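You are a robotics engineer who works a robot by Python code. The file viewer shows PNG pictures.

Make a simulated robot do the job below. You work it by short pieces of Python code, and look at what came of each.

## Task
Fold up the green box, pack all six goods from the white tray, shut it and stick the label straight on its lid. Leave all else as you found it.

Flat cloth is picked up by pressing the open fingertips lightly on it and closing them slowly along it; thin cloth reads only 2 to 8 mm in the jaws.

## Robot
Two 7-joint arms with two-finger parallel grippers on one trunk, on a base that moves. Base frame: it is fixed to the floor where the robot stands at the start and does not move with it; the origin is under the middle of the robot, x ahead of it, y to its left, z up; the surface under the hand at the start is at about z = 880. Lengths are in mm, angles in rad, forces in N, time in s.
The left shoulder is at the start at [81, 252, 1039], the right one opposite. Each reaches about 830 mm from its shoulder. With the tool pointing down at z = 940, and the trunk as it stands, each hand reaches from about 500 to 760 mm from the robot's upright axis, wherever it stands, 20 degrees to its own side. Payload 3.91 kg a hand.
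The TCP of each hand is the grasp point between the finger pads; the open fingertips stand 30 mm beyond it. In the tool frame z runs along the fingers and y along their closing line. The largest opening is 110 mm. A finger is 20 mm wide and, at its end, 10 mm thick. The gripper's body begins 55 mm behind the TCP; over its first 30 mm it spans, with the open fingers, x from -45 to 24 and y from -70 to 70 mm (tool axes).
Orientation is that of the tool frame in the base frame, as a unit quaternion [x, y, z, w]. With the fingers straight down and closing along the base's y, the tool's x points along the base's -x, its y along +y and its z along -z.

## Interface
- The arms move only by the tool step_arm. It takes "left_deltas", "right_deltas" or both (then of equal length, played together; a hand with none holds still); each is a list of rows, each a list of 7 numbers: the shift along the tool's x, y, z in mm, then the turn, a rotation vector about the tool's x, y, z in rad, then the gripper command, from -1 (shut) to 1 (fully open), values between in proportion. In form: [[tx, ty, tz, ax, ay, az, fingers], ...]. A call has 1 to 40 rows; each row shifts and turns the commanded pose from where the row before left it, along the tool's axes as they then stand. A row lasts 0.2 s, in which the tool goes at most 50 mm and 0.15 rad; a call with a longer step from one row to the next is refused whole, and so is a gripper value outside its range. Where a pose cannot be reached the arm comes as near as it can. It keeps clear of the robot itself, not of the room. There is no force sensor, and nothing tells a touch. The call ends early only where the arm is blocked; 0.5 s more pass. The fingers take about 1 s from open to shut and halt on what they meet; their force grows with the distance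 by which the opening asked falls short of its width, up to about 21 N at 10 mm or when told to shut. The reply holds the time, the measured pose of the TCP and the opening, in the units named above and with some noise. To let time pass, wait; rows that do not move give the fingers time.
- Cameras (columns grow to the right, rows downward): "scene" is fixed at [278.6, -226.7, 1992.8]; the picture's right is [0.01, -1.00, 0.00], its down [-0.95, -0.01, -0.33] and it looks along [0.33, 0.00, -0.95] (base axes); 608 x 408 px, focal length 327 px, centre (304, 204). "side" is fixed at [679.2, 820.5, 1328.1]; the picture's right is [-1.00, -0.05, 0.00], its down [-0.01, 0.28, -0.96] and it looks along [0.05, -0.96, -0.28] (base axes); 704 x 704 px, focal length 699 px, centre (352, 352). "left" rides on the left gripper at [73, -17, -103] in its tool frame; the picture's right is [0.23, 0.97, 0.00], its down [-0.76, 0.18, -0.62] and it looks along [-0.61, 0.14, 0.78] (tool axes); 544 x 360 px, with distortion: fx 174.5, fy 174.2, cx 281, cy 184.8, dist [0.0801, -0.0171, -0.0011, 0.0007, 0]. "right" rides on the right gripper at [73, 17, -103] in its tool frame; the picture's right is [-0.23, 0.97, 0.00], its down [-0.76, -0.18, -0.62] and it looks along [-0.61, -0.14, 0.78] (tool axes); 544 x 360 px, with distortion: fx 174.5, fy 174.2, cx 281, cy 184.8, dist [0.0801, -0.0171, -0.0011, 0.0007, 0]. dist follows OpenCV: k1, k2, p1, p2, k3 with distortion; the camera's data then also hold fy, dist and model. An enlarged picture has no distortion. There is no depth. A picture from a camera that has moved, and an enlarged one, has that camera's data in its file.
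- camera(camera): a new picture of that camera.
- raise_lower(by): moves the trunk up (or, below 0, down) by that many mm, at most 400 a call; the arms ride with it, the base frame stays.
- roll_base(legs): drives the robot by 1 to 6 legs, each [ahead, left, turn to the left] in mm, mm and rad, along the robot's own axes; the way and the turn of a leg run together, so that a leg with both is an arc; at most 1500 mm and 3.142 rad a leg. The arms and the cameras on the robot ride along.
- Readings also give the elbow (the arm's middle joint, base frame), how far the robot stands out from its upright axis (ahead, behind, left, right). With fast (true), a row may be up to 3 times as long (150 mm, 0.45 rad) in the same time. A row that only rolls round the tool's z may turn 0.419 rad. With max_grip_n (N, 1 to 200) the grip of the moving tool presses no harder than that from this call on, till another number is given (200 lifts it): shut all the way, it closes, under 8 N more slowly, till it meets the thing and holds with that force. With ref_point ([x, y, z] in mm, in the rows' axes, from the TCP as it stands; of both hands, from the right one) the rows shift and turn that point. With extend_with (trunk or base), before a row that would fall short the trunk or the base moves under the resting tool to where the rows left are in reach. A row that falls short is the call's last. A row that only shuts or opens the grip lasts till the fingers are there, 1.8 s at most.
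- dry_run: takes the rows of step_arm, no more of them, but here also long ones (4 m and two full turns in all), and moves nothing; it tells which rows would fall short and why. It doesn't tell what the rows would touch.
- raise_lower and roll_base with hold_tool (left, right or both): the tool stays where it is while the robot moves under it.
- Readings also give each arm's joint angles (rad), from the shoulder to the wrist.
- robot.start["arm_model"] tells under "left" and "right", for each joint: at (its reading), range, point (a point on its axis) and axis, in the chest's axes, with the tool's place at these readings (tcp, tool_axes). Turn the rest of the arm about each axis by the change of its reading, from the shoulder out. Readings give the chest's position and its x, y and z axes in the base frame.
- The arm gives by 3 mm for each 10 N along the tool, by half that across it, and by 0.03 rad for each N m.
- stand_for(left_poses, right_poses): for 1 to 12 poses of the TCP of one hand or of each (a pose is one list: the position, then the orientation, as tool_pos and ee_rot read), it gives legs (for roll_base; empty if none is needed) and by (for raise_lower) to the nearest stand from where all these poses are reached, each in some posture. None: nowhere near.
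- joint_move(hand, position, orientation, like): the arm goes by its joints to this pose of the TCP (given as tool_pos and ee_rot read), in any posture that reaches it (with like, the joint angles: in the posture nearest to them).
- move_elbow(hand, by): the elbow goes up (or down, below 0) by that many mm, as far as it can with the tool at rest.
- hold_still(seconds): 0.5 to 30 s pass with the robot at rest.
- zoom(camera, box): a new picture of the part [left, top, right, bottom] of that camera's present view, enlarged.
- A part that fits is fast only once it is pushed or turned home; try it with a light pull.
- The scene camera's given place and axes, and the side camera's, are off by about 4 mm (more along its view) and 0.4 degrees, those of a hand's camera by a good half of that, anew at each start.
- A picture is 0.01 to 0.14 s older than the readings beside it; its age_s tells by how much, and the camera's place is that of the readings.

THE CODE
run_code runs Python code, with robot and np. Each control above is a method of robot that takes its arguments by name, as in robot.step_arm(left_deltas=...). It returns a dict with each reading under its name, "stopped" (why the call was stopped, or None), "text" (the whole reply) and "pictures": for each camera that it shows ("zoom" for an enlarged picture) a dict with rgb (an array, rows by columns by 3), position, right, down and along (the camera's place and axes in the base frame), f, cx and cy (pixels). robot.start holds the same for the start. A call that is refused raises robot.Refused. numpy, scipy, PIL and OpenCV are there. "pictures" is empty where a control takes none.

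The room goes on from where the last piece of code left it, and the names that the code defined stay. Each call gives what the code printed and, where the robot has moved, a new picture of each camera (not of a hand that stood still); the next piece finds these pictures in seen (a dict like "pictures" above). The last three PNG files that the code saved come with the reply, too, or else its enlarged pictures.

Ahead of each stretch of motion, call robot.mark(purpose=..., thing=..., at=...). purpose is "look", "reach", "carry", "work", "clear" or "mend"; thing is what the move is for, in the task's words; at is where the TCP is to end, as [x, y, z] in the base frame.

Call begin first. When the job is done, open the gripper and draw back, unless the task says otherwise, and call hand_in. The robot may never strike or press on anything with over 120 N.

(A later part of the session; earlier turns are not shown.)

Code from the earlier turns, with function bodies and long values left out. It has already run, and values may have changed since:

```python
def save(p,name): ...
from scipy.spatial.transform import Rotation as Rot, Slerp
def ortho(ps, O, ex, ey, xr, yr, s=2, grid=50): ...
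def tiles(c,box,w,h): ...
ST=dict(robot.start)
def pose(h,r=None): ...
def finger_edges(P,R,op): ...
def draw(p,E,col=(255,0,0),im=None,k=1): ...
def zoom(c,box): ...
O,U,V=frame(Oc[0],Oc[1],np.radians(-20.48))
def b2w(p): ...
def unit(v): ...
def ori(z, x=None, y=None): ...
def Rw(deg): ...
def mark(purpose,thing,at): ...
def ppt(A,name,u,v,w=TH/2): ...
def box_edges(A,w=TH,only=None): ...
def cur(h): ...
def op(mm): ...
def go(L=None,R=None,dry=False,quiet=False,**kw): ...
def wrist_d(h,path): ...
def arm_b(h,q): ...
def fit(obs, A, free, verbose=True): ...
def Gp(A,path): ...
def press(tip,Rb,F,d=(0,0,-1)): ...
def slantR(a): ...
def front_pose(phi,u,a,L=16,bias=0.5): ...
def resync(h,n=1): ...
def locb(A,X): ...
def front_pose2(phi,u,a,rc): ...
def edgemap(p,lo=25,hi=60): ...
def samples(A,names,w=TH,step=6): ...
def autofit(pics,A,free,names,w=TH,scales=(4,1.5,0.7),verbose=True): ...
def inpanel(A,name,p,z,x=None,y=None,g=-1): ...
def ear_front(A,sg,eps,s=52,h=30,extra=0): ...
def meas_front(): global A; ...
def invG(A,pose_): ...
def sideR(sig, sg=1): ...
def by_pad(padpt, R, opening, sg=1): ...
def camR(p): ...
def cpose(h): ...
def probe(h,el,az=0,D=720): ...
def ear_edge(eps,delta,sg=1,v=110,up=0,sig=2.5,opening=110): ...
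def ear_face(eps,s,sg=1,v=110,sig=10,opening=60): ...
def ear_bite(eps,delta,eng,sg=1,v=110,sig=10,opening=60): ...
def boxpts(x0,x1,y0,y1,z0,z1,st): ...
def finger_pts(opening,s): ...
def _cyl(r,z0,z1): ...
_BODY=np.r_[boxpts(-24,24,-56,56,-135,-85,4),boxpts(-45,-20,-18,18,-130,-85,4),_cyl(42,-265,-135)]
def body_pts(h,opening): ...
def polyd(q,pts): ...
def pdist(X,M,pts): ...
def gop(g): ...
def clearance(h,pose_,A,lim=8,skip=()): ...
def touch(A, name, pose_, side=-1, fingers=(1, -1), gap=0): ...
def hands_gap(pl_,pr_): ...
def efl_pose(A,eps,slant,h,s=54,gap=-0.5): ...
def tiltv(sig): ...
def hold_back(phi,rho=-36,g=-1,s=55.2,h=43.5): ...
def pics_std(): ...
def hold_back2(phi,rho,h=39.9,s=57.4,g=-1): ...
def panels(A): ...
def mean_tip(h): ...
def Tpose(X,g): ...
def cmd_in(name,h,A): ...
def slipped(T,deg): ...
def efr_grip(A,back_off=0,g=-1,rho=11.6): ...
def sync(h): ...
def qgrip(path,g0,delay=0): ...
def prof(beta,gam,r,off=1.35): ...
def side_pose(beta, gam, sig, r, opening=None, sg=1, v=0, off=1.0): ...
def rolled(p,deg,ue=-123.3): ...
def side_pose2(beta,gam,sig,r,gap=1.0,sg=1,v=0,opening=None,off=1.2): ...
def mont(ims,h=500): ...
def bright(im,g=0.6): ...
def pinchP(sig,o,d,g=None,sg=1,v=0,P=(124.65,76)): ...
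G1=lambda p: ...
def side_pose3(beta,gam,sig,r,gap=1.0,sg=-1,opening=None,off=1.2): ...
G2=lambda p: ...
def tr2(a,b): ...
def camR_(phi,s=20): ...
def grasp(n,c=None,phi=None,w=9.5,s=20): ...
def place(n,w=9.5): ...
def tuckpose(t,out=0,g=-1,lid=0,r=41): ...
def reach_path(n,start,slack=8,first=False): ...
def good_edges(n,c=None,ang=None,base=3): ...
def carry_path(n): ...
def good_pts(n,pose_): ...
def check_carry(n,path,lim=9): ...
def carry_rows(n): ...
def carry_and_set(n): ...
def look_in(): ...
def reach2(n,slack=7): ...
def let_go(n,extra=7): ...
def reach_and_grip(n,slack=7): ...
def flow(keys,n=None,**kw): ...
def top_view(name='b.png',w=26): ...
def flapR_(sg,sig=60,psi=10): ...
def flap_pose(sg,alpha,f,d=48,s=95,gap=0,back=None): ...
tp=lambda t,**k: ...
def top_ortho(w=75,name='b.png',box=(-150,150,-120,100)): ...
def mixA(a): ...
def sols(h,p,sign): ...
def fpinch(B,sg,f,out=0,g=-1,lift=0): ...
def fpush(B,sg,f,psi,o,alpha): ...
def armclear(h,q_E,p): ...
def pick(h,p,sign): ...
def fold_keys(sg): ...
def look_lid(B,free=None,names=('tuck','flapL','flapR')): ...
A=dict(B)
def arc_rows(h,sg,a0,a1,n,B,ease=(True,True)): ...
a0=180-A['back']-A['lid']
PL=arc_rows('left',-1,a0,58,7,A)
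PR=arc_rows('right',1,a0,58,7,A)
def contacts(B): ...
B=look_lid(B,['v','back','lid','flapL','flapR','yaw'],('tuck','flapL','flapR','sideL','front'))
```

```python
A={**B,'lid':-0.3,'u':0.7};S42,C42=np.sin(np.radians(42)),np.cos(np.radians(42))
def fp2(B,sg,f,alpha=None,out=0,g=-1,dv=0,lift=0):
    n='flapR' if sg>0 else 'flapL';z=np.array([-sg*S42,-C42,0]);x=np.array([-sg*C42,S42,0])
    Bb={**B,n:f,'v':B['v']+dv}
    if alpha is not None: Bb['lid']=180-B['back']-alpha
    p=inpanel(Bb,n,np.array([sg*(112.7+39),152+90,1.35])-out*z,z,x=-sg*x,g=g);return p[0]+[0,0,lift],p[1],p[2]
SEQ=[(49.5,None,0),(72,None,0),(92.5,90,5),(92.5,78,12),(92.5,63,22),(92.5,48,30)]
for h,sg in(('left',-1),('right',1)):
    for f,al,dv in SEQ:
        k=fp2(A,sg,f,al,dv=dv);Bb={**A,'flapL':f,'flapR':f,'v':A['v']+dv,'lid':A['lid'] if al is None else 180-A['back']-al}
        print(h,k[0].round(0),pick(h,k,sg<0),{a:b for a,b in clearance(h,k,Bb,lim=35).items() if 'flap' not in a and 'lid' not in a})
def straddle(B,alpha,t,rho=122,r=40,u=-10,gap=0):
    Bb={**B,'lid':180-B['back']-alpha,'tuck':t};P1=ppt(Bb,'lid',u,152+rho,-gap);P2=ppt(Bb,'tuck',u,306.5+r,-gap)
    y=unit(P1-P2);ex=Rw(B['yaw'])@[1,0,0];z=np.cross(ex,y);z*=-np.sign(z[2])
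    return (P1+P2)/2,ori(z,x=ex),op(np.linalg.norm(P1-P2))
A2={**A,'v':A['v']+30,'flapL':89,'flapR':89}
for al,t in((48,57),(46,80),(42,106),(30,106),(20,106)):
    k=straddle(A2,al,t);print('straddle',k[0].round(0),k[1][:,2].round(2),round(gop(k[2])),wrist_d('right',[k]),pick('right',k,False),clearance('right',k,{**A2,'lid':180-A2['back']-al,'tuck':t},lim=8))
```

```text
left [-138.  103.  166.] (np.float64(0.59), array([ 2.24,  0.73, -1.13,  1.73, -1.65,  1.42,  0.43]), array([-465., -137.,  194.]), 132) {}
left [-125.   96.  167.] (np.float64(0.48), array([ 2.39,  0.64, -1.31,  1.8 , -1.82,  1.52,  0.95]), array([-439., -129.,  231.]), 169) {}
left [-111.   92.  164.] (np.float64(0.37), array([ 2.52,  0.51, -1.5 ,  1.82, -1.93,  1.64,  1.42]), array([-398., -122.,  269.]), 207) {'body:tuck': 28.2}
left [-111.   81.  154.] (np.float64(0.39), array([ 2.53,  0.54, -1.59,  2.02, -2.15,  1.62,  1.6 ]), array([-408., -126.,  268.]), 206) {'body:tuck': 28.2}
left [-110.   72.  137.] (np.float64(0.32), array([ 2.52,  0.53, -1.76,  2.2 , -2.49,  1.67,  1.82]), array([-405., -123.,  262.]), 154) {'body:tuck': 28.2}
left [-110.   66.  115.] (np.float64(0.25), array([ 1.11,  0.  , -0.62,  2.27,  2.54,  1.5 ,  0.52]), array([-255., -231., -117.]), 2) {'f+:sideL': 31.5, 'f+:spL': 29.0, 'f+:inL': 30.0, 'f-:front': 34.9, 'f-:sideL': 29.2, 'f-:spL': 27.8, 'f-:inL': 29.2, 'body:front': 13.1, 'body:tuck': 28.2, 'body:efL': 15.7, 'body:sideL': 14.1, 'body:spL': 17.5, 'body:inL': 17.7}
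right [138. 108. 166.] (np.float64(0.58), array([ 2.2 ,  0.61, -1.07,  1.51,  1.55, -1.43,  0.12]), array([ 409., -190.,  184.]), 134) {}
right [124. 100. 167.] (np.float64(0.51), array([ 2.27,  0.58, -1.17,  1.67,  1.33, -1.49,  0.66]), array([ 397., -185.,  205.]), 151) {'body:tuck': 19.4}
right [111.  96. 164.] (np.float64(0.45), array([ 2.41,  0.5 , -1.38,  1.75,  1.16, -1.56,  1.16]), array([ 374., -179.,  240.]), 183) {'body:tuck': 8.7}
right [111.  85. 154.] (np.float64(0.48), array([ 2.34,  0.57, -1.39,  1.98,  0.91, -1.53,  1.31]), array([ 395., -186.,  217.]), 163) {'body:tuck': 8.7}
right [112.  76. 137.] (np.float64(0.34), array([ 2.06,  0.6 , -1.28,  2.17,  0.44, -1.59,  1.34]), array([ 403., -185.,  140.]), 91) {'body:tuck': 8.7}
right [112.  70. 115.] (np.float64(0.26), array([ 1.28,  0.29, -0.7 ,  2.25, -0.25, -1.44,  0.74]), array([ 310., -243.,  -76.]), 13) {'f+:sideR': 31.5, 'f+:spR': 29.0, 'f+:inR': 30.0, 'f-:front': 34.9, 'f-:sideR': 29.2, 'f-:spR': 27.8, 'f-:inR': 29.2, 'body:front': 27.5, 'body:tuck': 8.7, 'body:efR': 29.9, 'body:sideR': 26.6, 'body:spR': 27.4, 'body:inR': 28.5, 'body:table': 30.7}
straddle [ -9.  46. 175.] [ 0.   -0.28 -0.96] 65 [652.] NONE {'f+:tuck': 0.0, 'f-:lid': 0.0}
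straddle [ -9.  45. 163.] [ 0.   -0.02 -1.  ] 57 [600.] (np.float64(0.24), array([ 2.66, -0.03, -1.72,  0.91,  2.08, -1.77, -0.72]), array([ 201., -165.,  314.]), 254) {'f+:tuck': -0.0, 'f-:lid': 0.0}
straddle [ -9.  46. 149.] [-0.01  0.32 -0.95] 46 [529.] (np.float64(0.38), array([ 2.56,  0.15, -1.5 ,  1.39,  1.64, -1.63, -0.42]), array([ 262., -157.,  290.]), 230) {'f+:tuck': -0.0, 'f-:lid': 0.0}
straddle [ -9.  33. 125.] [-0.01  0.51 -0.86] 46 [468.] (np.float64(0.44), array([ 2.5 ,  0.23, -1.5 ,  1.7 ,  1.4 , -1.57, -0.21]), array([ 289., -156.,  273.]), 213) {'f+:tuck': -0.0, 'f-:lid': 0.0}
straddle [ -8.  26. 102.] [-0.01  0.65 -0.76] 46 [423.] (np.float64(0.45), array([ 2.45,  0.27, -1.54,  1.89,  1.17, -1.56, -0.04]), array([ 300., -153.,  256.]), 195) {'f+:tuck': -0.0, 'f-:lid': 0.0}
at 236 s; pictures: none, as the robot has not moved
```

```python
S42,C42=np.sin(np.radians(36)),np.cos(np.radians(36))
def fp2(B,sg,f,alpha=None,out=0,g=-1,dv=0,lift=0):
    n='flapR' if sg>0 else 'flapL';z=np.array([-sg*S42,-C42,0]);x=np.array([-sg*C42,S42,0])
    Bb={**B,n:f,'v':B['v']+dv}
    if alpha is not None: Bb['lid']=180-B['back']-alpha
    p=inpanel(Bb,n,np.array([sg*(112.7+43),152+92,1.35])-out*z,z,x=-sg*x,g=g);return p[0]+[0,0,lift],p[1],p[2]
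SEQ=[(49.5,None,0),(72,None,0),(92.5,90,3),(92.5,78,8),(92.5,66,13),(92.5,54,18)]
for h,sg in(('left',-1),('right',1)):
    for f,al,dv in SEQ:
        k=fp2(A,sg,f,al,dv=dv);Bb={**A,'flapL':f,'flapR':f,'v':A['v']+dv,'lid':A['lid'] if al is None else 180-A['back']-al}
        print(h,k[0].round(0),pick(h,k,sg<0),{a:b for a,b in clearance(h,k,Bb,lim=20).items() if 'flap' not in a and 'lid' not in a})
    print([ (round(m,2),E.round(0)) for m,q,E in sols(h,k,sg<0) if q[1]<1.6 and q[0]>0][::2])
A2={**A,'v':A['v']+18,'flapL':89,'flapR':89};LP=fp2(A,-1,92.5,54,dv=18)
for al,t in((54,82),(48,106),(34,106),(20,106)):
    k=straddle(A2,al,t,rho=128,r=41,u=0);print('straddle',k[0].round(0),k[1][:,2].round(2),round(gop(k[2])),wrist_d('right',[k]),pick('right',k,False),clearance('right',k,{**A2,'lid':180-A2['back']-al,'tuck':t},lim=8),hands_gap(LP,k))
print(_BODY[(_BODY[:,0]<-30)].min(0),_BODY[(_BODY[:,0]<-30)].max(0))
```

```text
left [-141.  100.  169.] (np.float64(0.54), array([ 2.34,  0.7 , -1.23,  1.64, -1.56,  1.47,  0.4 ]), array([-455., -135.,  218.]), 156) {}
left [-126.   92.  169.] (np.float64(0.48), array([ 2.49,  0.62, -1.41,  1.71, -1.67,  1.52,  0.91]), array([-432., -133.,  257.]), 195) {}
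left [-111.   86.  166.] (np.float64(0.36), array([ 2.54,  0.49, -1.5 ,  1.75, -1.81,  1.65,  1.37]), array([-393., -123.,  277.]), 215) {}
left [-111.   73.  155.] (np.float64(0.38), array([ 2.55,  0.53, -1.56,  1.98, -2.02,  1.62,  1.56]), array([-407., -128.,  274.]), 212) {}
left [-110.   62.  141.] (np.float64(0.36), array([ 2.56,  0.54, -1.69,  2.16, -2.26,  1.64,  1.76]), array([-409., -128.,  274.]), 189) {}
left [-110.   55.  123.] (np.float64(0.24), array([ 2.57,  0.5 , -1.86,  2.27, -2.54,  1.7 ,  1.95]), array([-397., -123.,  273.]), 131) {}
[(np.float64(0.04), array([-145., -256.,  -96.])), (np.float64(0.18), array([-184., -228.,  -96.])), (np.float64(0.2), array([-224., -201.,  -88.])), (np.float64(0.11), array([-261., -177.,  -71.])), (np.float64(0.02), array([-399., -104.,  131.])), (np.float64(0.14), array([-405., -106.,  179.])), (np.float64(0.22), array([-404., -112.,  227.])), (np.float64(0.24), array([-397., -123.,  273.])), (np.float64(0.24), array([-382., -139.,  317.])), (np.float64(0.1), array([-362., -158.,  356.]))]
right [140. 105. 169.] (np.float64(0.51), array([ 2.28,  0.58, -1.15,  1.43,  1.62, -1.5 ,  0.09]), array([ 398., -186.,  208.]), 154) {}
right [126.  97. 169.] (np.float64(0.48), array([ 2.36,  0.55, -1.26,  1.57,  1.45, -1.53,  0.62]), array([ 388., -184.,  230.]), 174) {'body:tuck': 14.0}
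right [111.  90. 166.] (np.float64(0.4), array([ 2.43,  0.48, -1.37,  1.68,  1.28, -1.6 ,  1.11]), array([ 366., -177.,  248.]), 191) {'body:tuck': 2.1}
right [111.  76. 155.] (np.float64(0.44), array([ 2.36,  0.56, -1.37,  1.93,  1.04, -1.56,  1.27]), array([ 391., -185.,  225.]), 171) {'body:tuck': 2.1}
right [111.  66. 141.] (np.float64(0.39), array([ 2.28,  0.61, -1.41,  2.13,  0.75, -1.55,  1.41]), array([ 406., -190.,  201.]), 149) {'body:tuck': 2.1}
right [112.  59. 123.] (np.float64(0.26), array([ 1.93,  0.6 , -1.21,  2.25,  0.3 , -1.64,  1.31]), array([ 402., -190.,  103.]), 59) {'body:tuck': 2.1}
[(np.float64(0.02), array([ 347., -237.,  368.])), (np.float64(0.15), array([ 375., -223.,  331.])), (np.float64(0.26), array([ 395., -212.,  290.])), (np.float64(0.26), array([ 409., -203.,  244.])), (np.float64(0.26), array([ 415., -196.,  197.])), (np.float64(0.26), array([ 412., -192.,  150.])), (np.float64(0.26), array([ 402., -190.,  103.])), (np.float64(0.26), array([ 385., -192.,   58.])), (np.float64(0.26), array([ 360., -196.,   17.])), (np.float64(0.26), array([ 329., -202.,  -19.])), (np.float64(0.26), array([ 293., -211.,  -49.])), (np.float64(0.26), array([ 253., -223.,  -72.])), (np.float64(0.26), array([ 209., -236.,  -88.])), (np.float64(0.23), array([ 164., -250.,  -95.])), (np.float64(0.08), array([ 119., -266.,  -95.]))]
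straddle [  1.  45. 180.] [ 0.   -0.05 -1.  ] 54 [608.] (np.float64(0.18), array([ 2.67, -0.04, -1.72,  0.84,  2.1 , -1.82, -0.77]), array([ 198., -168.,  319.]), 259) {'f+:tuck': -0.0, 'f-:lid': 0.0} 50.0
straddle [  1.  40. 163.] [-0.01  0.34 -0.94] 44 [519.] (np.float64(0.36), array([ 2.57,  0.19, -1.48,  1.45,  1.63, -1.64, -0.41]), array([ 274., -162.,  295.]), 235) {'f+:tuck': -0.0, 'f-:lid': 0.0} 44.0
straddle [  1.  22. 134.] [-0.01  0.56 -0.83] 44 [445.] (np.float64(0.41), array([ 2.5 ,  0.28, -1.47,  1.8 ,  1.35, -1.59, -0.16]), array([ 303., -160.,  273.]), 213) {'f+:tuck': 0.0, 'f-:lid': 0.0} 14.0
straddle [  2.  11. 103.] [-0.01  0.74 -0.67] 44 [384.] (np.float64(0.4), array([ 2.43,  0.31, -1.54,  2.05,  1.01, -1.61,  0.06]), array([ 313., -154.,  247.]), 187) {'f+:tuck': -0.0, 'f-:lid': 0.0} 6.0
[ -45.     -27.789 -265.   ] [-30.714  27.89  -85.   ]
at 236 s; pictures: none, as the robot has not moved
```

```python
AP={}
for h,sg,f in(('left',-1,49.7),('right',1,49)):
    st=cur(h);P0=fp2(A,sg,f,g=op(28));P1=fp2(A,sg,f,out=48,g=op(28));sl=Slerp([0,1],Rot.from_matrix([st[1],P0[1]]))
    k1=((st[0]+P1[0])/2+[sg*12,-12,4],sl(0.6).as_matrix(),op(38))
    AP[h]=qgrip(flow([st,k1,P1,fp2(A,sg,f,out=24,g=op(28)),P0],n=12),st[2])
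    for i,p in enumerate(AP[h]): print(h,i,p[0].round(0),round(gop(p[2])),clearance(h,p,A,lim=14))
t=go(AP['left'],AP['right'],dry=True);assert 'every row' in t
mark('mend','side flaps of the lid',AP['right'][-1][0]-30*AP['right'][-1][1][:,2])
go(AP['left'],AP['right'])
print((mean_tip('left')[0]-cur('left')[0]).round(1),(mean_tip('right')[0]-cur('right')[0]).round(1))
B=look_lid(A)
```

```text
left 0 [-103.    9.  130.] 58 {}
left 1 [-111.   10.  136.] 53 {}
left 2 [-119.   14.  145.] 50 {}
left 3 [-128.   20.  154.] 46 {}
left 4 [-135.   26.  163.] 42 {}
left 5 [-142.   34.  173.] 38 {}
left 6 [-148.   45.  185.] 38 {}
left 7 [-155.   61.  199.] 32 {'f-:flapL': 11.8}
left 8 [-158.   77.  208.] 32 {}
left 9 [-153.   89.  195.] 28 {'f+:flapL': 12.3, 'f-:flapL': 13.0}
left 10 [-144.   97.  177.] 28 {'f+:flapL': 12.6, 'f-:flapL': 12.7}
left 11 [-141.  100.  169.] 28 {'f+:flapL': 12.6, 'f-:flapL': 12.7}
right 0 [105.  11. 130.] 58 {}
right 1 [113.  12. 136.] 53 {}
right 2 [121.  16. 145.] 49 {}
right 3 [129.  22. 154.] 46 {}
right 4 [137.  30. 163.] 42 {}
right 5 [143.  38. 173.] 38 {}
right 6 [150.  50. 186.] 38 {}
right 7 [156.  68. 200.] 32 {'f-:flapR': 11.3}
right 8 [159.  84. 208.] 32 {}
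right 9 [153.  95. 194.] 28 {'f+:flapR': 12.3, 'f-:flapR': 13.0}
right 10 [144. 102. 177.] 28 {'f+:flapR': 12.6, 'f-:flapR': 12.7}
right 11 [141. 106. 169.] 28 {'f+:flapR': 12.6, 'f-:flapR': 12.7}
left 12 rows, max 23.2 0.086
right 12 rows, max 23.9 0.084
every row is in reach
["left joints allow a turn about the tool's z of: [3.316, -2.618]", "right joints allow a turn about the tool's z of: [2.967, -2.967]"]
left tip [-140.4  100.1  169. ] err [ 0.4 -0.2  0.4] rot err [-0.001 -0.001  0.005] open 28.3 q [ 2.6   0.73 -1.6   1.65 -1.37  1.26  0.39] elbow [-467. -158.  275.]
right tip [139.9 105.6 168.8] err [-0.6  0.1  0.3] rot err [ 0.003  0.001 -0.004] open 28.7 q [ 2.16  0.52 -0.93  1.43  1.48 -1.64  0.08] elbow [ 382. -172.  176.]
[ 0.1 -0.3  0.1] [-0.3 -0.2  0.5]
at 239 s; pictures: scene, right, left, side, a.png, c.png, b.png
```

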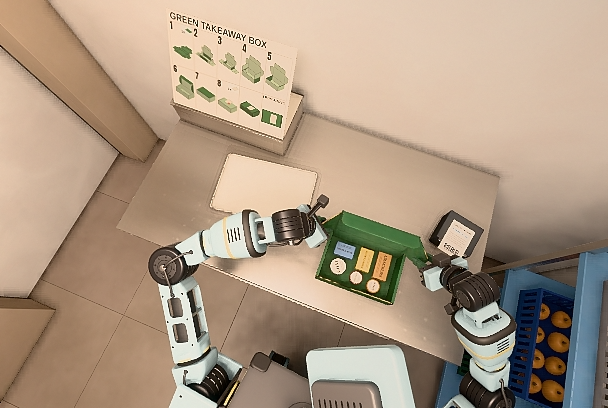

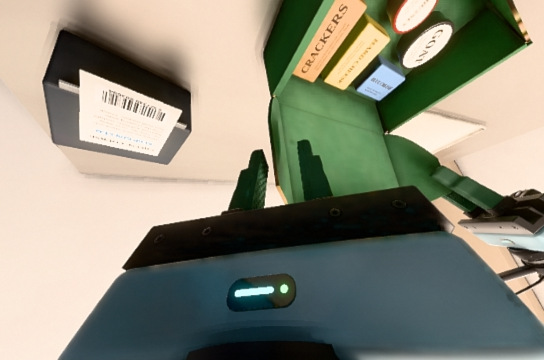

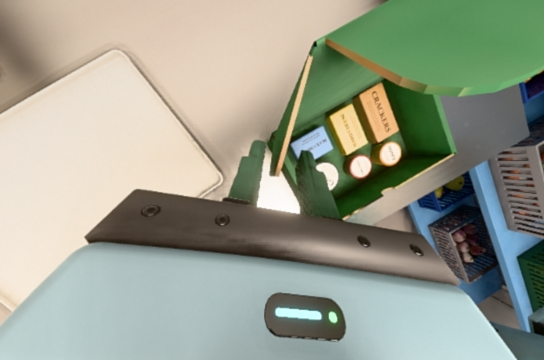

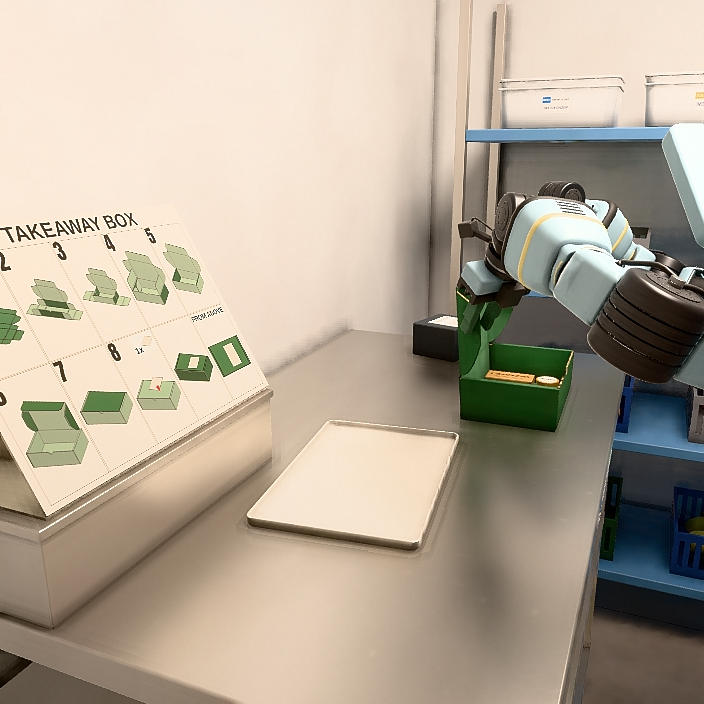

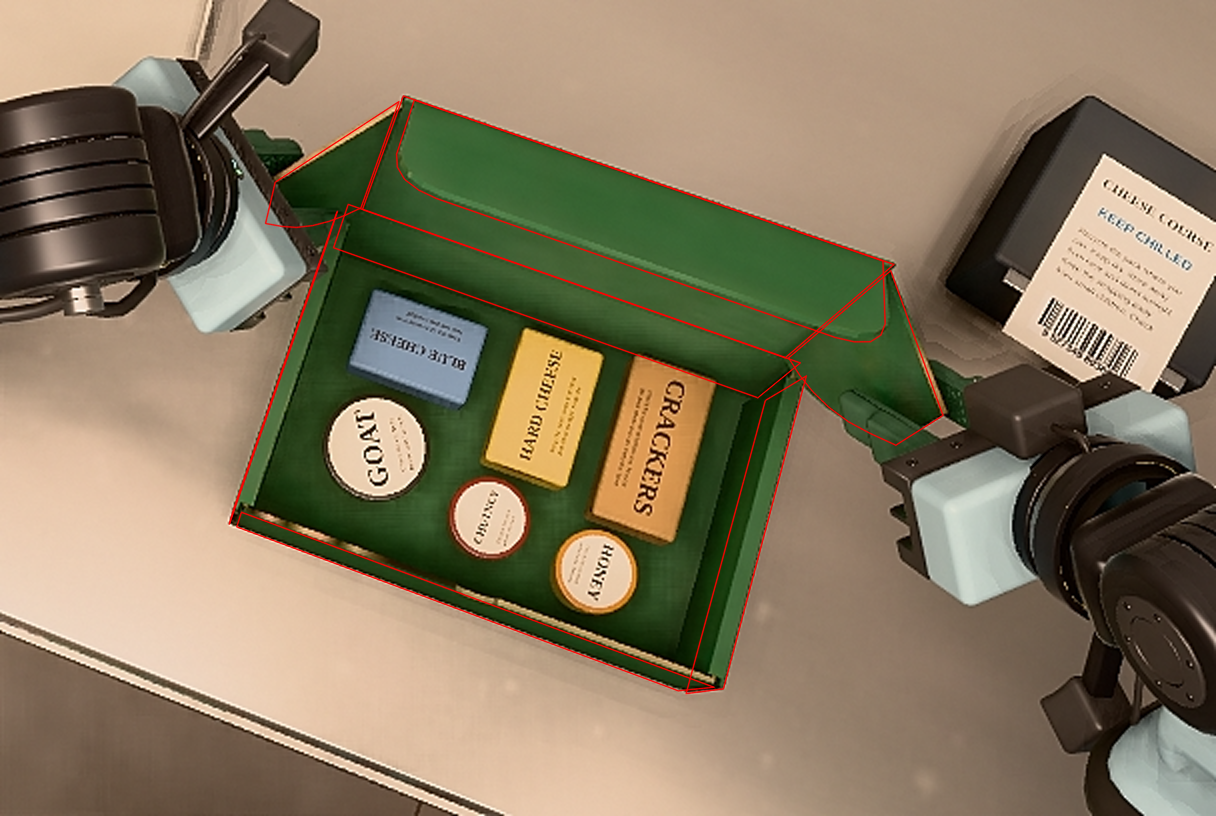

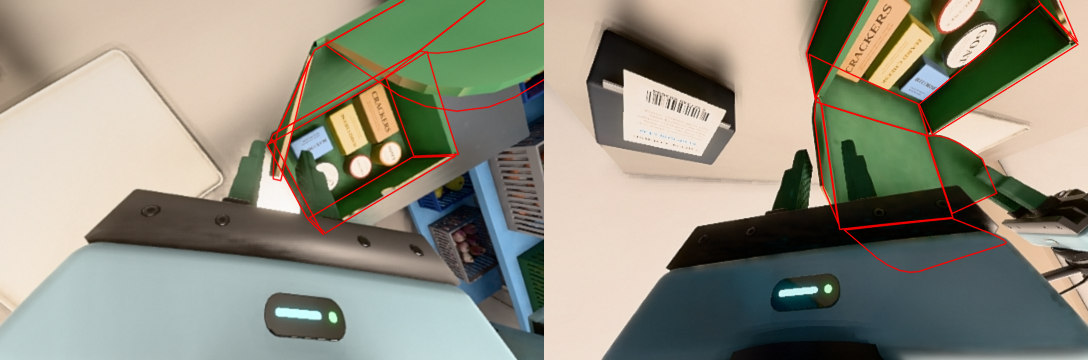

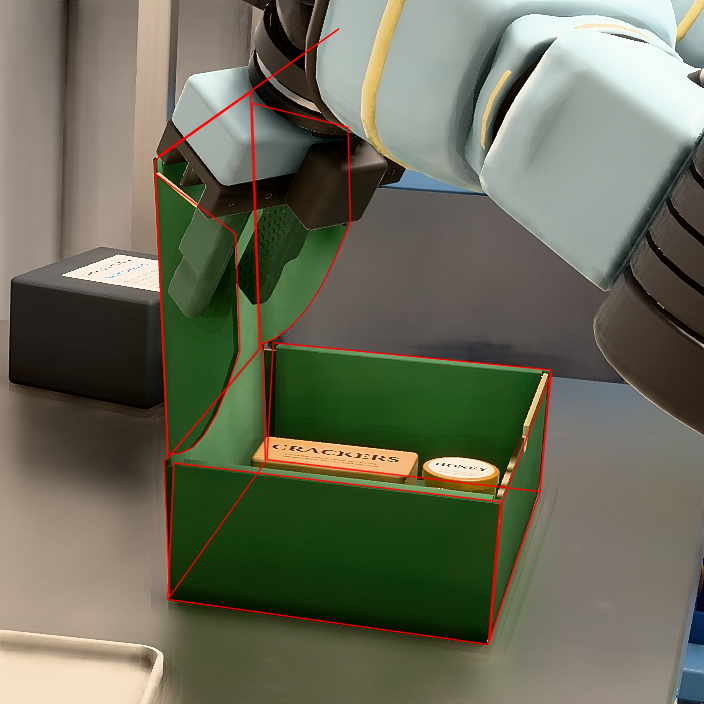

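```python
LAB1=zoom('right',[35,20,205,180])
go([(lambda p:(p[0],p[1],-1))(cur('left'))],[(lambda p:(p[0],p[1],-1))(cur('right'))],quiet=True)
assert 1<ST['left_opening']<4.5 and 1<ST['right_opening']<4.5
S_1=[(60,None,0,0.5),(76,None,0,1),(90,92,2,1),(92.5,86,5,1),(92.5,78,8,1),(92.5,70,12,1)]
S_2=[(92.5,70,12,1),(92.5,63,15,1),(92.5,55,18,0.5)]
Q={h:flow([cur(h)]+[fp2(A,sg,f,al,dv=dv,lift=l) for f,al,dv,l in S_1],n=13) for h,sg in(('left',-1),('right',1))}
Q2={h:flow([fp2(A,sg,f,al,dv=dv,lift=l) for f,al,dv,l in S_2],n=5) for h,sg in(('left',-1),('right',1))}
t=go(Q['left']+Q2['left'],Q['right']+Q2['right'],dry=True);assert 'every row' in t
mark('work','lid of the box',Q2['right'][-1][0]-30*Q2['right'][-1][1][:,2])
go(Q['left'],Q['right'])
B=look_lid({**A,'flapL':92.5,'flapR':92.5,'v':A['v']+16,'back':89,'lid':21},['v','back','lid'],('tuck','lid','sideL','front','flapL'))
save(LAB1,'d.png')
```

```text
["left joints allow a turn about the tool's z of: [3.316, -2.618]", "right joints allow a turn about the tool's z of: [2.967, -2.967]"]
left 18 rows, max 11.2 0.098
right 18 rows, max 11.3 0.099
every row is in reach
["left joints allow a turn about the tool's z of: [4.887, -1.571]", "right joints allow a turn about the tool's z of: [2.443, -4.712]"]
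left tip [-110.5   65.7  147.4] err [-0.2 -0.1  0.5] rot err [0.006 0.002 0.001] open 2.5 q [ 2.66  0.53 -1.75  2.1  -2.14  1.55  1.74] elbow [-407. -138.  304.]
right tip [110.1  70.6 147.4] err [-1.2  0.9  0.5] rot err [0.    0.    0.001] open 2.2 q [ 2.13  0.56 -1.19  2.07  0.76 -1.66  1.25] elbow [ 391. -176.  162.]
{'v': 53.4, 'back': 85.5, 'lid': 23.4} inliers 0.58
at 244 s; pictures: scene, right, left, side, c.png, b.png, d.png
```

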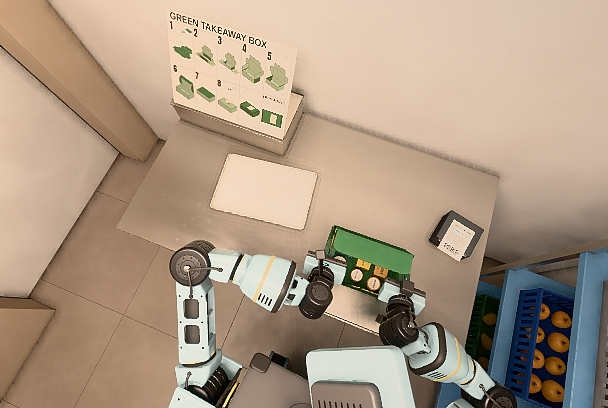

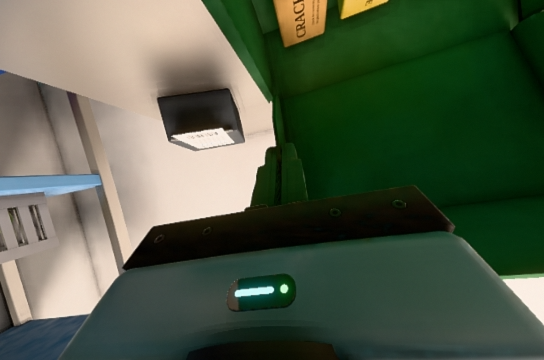

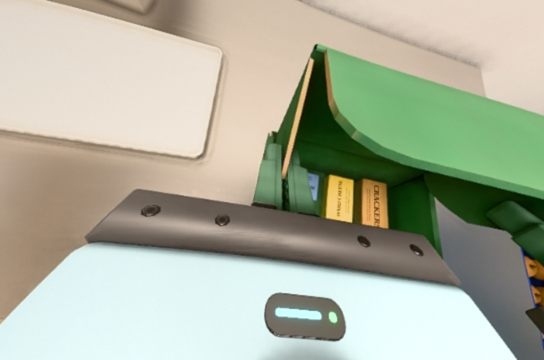

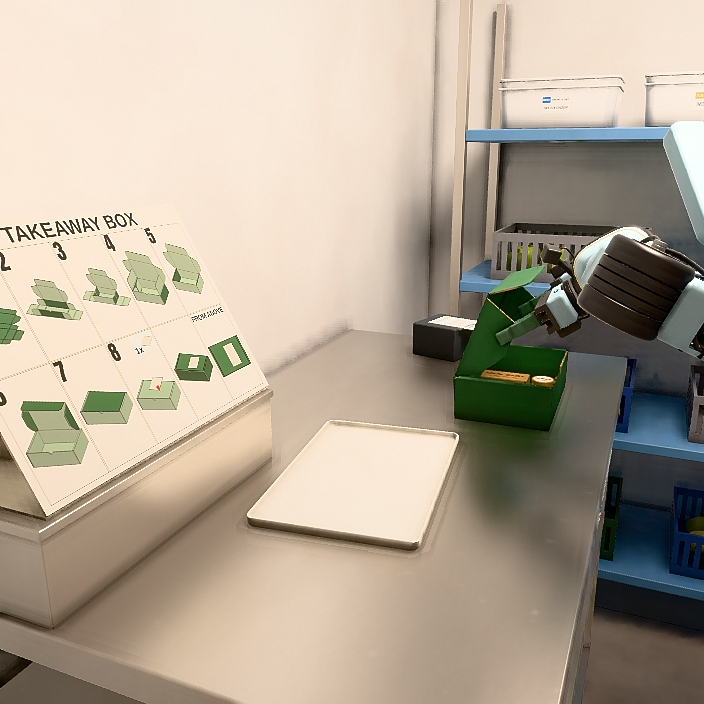

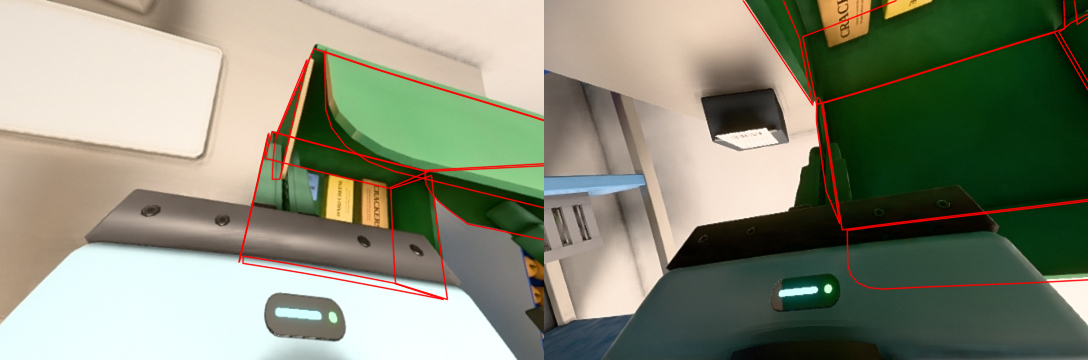

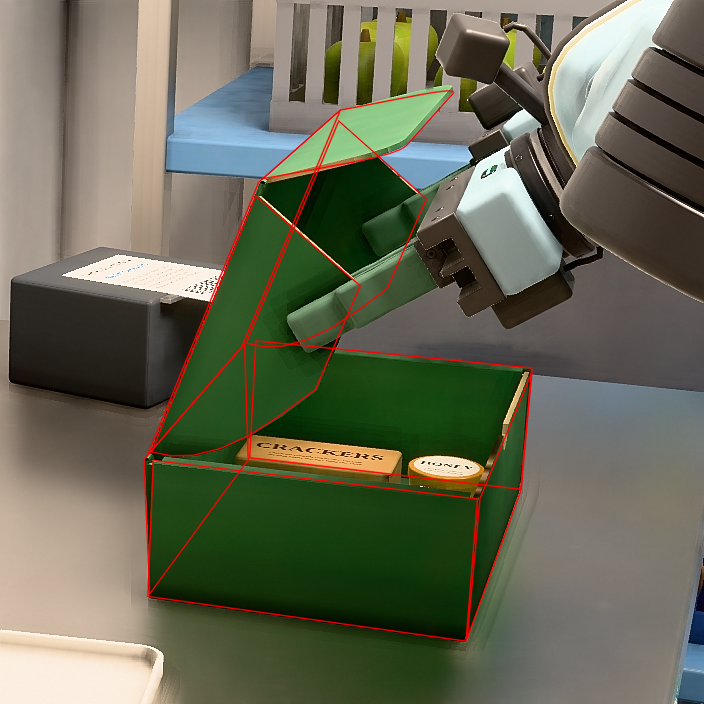

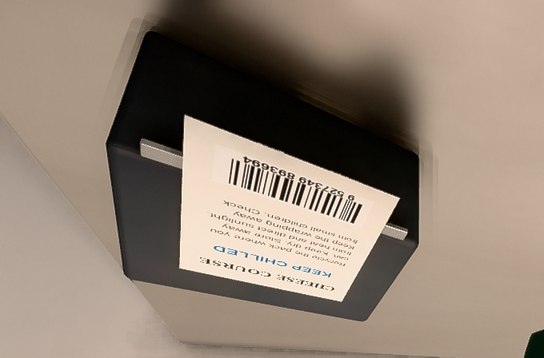

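```python
go(Q2['left'],Q2['right'])
B=look_lid({**B,'v':B['v']+6,'lid':38},['v','back','lid','tuck'],('tuck','lid','sideL','front','flapL'))
```

```text
["left joints allow a turn about the tool's z of: [5.236, -1.571]", "right joints allow a turn about the tool's z of: [2.967, -5.061]"]
left tip [-109.2   55.4  125.8] err [ 0.8 -0.4  0.5] rot err [ 0.007  0.004 -0.003] open 2.5 q [ 2.61  0.49 -1.89  2.27 -2.5   1.67  1.97] elbow [-396. -125.  286.]
right tip [111.8  58.4 126.9] err [ 0.2 -1.1  1.6] rot err [ 0.01  -0.003  0.004] open 2.4 q [ 2.02  0.63 -1.31  2.26  0.35 -1.61  1.38] elbow [ 408. -194.  132.]
{'v': 59.1, 'back': 85.5, 'lid': 38.4, 'tuck': 53.1} inliers 0.62
at 245 s; pictures: scene, right, left, side, a.png, c.png, b.png
```

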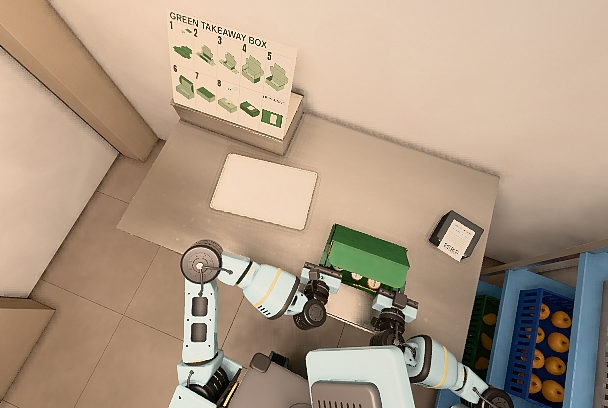

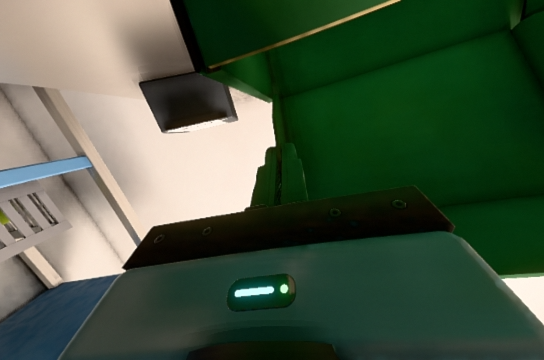

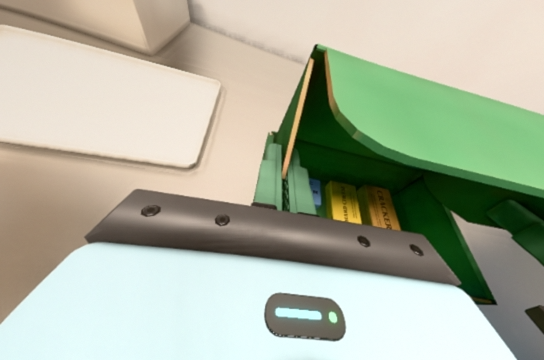

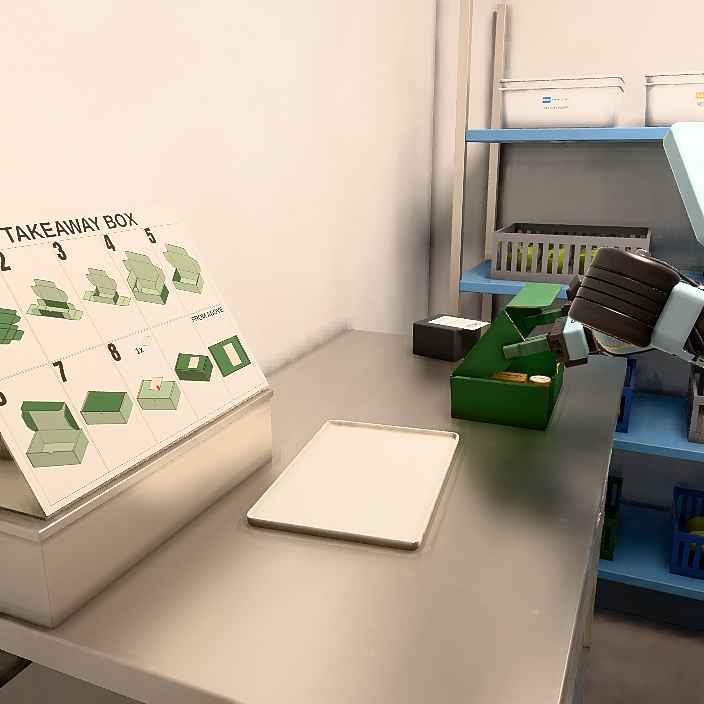

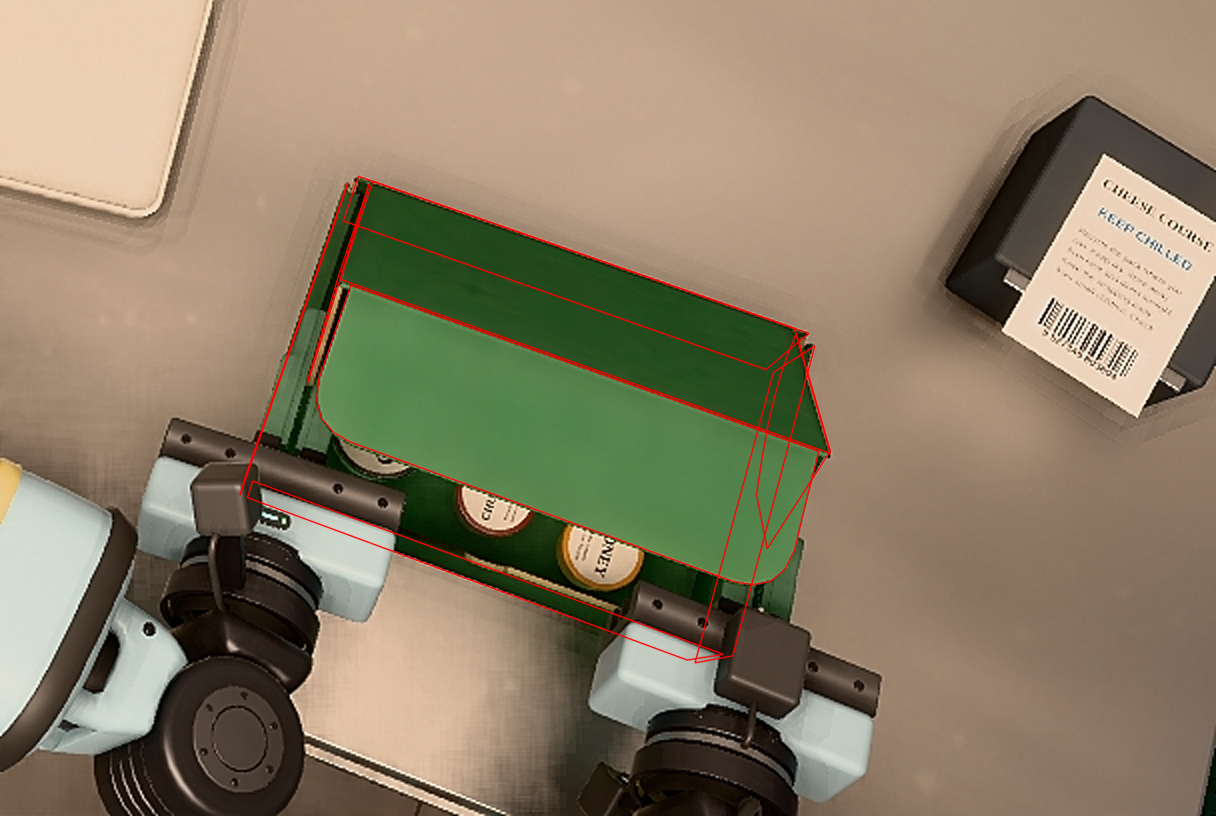

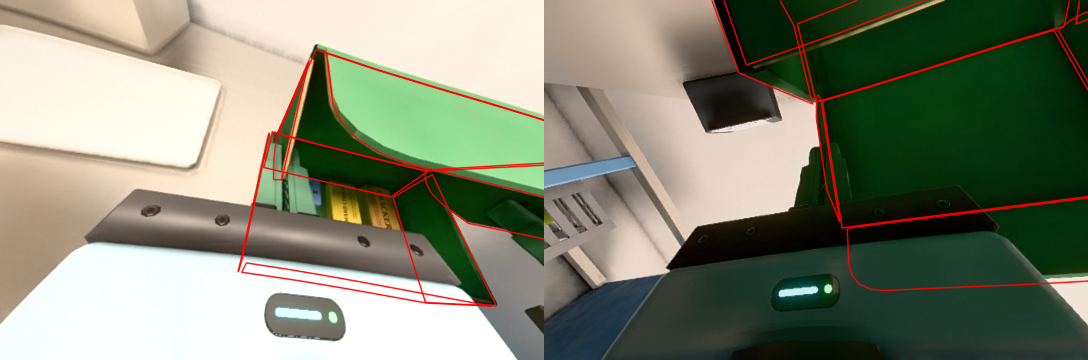

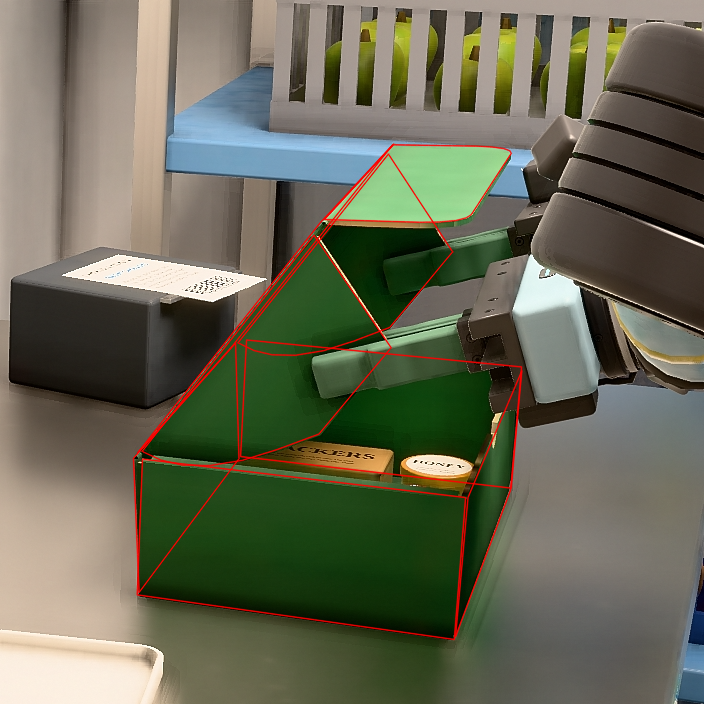

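```python
A={**B,'tuck':55,'flapR':89};aN=180-A['back']-A['lid'];print(aN,A['u'],A['yaw'])
SD=lambda al,t,gap=0,B_=None:straddle(A if B_ is None else B_,al,t,rho=128,r=41,u=5,gap=gap)
S0=SD(aN,89,gap=0.8);st=cur('right');sl=Slerp([0,1],Rot.from_matrix([st[1],S0[1]]));Rs=lambda a:sl(a).as_matrix()
k0=(st[0],st[1],op(18));k1=(st[0]-44*st[1][:,2],Rs(0.02),op(18))
KR=[k0,k1,(np.array([152,2,178]),Rs(0.28),op(28)),(np.array([135,12,236]),Rs(0.65),op(42)),(np.array([65,30,238]),Rs(0.93),S0[2]),(S0[0]+[4,-5,34],S0[1],S0[2]),S0]
R20=[k0]+qgrip(flow(KR,n=24),op(18))
for i,p in enumerate(R20): print(i,p[0].round(0),round(gop(p[2])),clearance('right',p,A,lim=12),hands_gap(cur('left'),p))
t=go([cur('left')],R20,dry=True)
for k in KR[1:]: print(pick('right',k,False))
```

```text
56.054073485743665 0.7 0.9975268780870534
0 [112.  60. 125.] 18 {'f+:flapR': 9.7, 'f-:flapR': 3.8, 'body:tuck': 5.6} 101.0
1 [111.  47. 129.] 18 {'f+:flapR': 10.4, 'f-:flapR': 3.8, 'body:tuck': 11.8} 102.0
2 [111.  22. 137.] 18 {'f+:flapR': 11.4, 'f-:flapR': 3.7} 103.0
3 [113.  14. 146.] 18 {'f-:flapR': 10.7} 110.0
4 [122.   9. 153.] 21 {} 121.0
5 [134.   5. 161.] 21 {} 137.0
6 [145.   3. 168.] 25 {} 152.0
7 [151.   2. 175.] 25 {} 163.0
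8 [152.   2. 183.] 29 {} 169.0
9 [151.   3. 193.] 29 {} 174.0
10 [149.   4. 204.] 33 {} 177.0
11 [147.   5. 214.] 33 {} 177.0
12 [144.   7. 223.] 37 {} 175.0
13 [141.   9. 230.] 37 {} 175.0
14 [137.  11. 235.] 41 {} 173.0
15 [133.  13. 236.] 41 {} 170.0
16 [125.  15. 237.] 45 {} 164.0
17 [114.  18. 237.] 45 {} 156.0
18 [ 99.  22. 238.] 48 {} 144.0
19 [ 83.  26. 238.] 48 {} 132.0
20 [ 65.  30. 238.] 52 {} 119.0
21 [ 35.  36. 231.] 52 {} 93.0
22 [ 10.  43. 216.] 52 {'f+:tuck': 11.7} 69.0
23 [  6.  47. 195.] 52 {'f+:tuck': -1.1, 'f-:lid': 7.0} 58.0
24 [  6.  48. 182.] 52 {'f+:tuck': -1.2, 'f-:lid': 0.8} 55.0
left 25 rows, max 0.0 0.0
right 25 rows, max 32.7 0.101
every row is in reach
(np.float64(0.14), array([ 2.2 ,  0.66, -1.41,  2.37,  0.51, -1.66,  1.49]), array([ 419., -198.,  177.]), 132)
(np.float64(0.25), array([ 2.21,  0.86, -1.08,  2.26,  1.13, -1.47,  0.77]), array([ 470., -247.,  185.]), 172)
(np.float64(0.38), array([ 2.57,  0.64, -1.29,  1.66,  1.76, -1.63, -0.06]), array([ 413., -221.,  281.]), 235)
(np.float64(0.18), array([ 2.73,  0.21, -1.58,  1.09,  2.03, -1.83, -0.62]), array([ 280., -187.,  339.]), 282)
(np.float64(0.17), array([ 2.75, -0.03, -1.75,  0.81,  2.14, -1.84, -0.8 ]), array([ 198., -180.,  340.]), 282)
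(np.float64(0.22), array([ 2.68, -0.01, -1.72,  0.9 ,  2.08, -1.79, -0.75]), array([ 208., -170.,  322.]), 263)
at 245 s; pictures: scene, side
```

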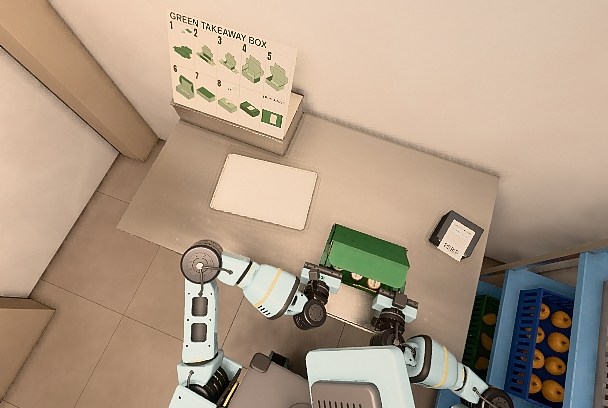

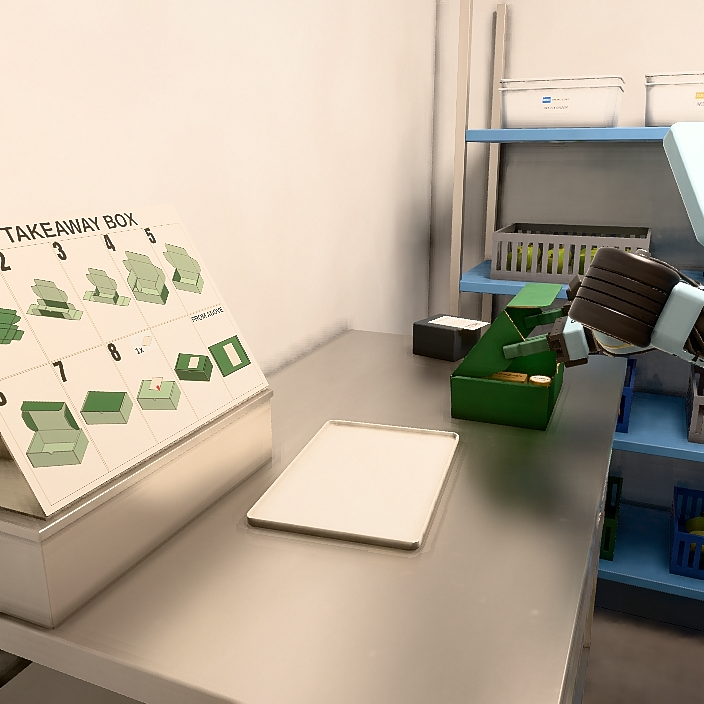

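```python
R20=[k0]+qgrip(flow(KR[:-1],n=22),op(18))
mark('reach','tuck flap of the lid',S0[0]-30*S0[1][:,2])
go([cur('left')],R20)
print((mean_tip('right')[0]-cur('right')[0]).round(1))
B=look_lid(A,['v','back','lid','tuck'],('tuck','lid','sideL','front','flapL'))
pd=zoom('side',[470,255,590,375]);im=draw(pd,box_edges(B,0,['tuck','lid']));save(draw(pd,finger_edges(*pose('right'),ST['right_opening']),(0,255,255),im),'b.png')
```

```text
["left joints allow a turn about the tool's z of: [5.236, -1.571]", "right joints allow a turn about the tool's z of: [3.84, -2.269]"]
left tip [-109.2   55.2  125.4] err [ 0.9 -0.6  0.1] rot err [ 0.006  0.002 -0.001] open 2.5 q [ 2.62  0.49 -1.89  2.27 -2.5   1.67  1.97] elbow [-393. -126.  286.]
right tip [ 10.6  42.9 216.6] err [ 0.7 -0.2  0.9] rot err [ 0.001  0.001 -0.005] open 49.5 q [ 2.61 -0.03 -1.4   0.82  1.82 -1.99 -0.73] elbow [ 199. -159.  308.]
[ 0.6 -0.4  0.7]
{'v': 59.2, 'back': 85.6, 'lid': 38.6, 'tuck': 53.2} inliers 0.56
at 251 s; pictures: scene, right, side, a.png, c.png, b.png
```

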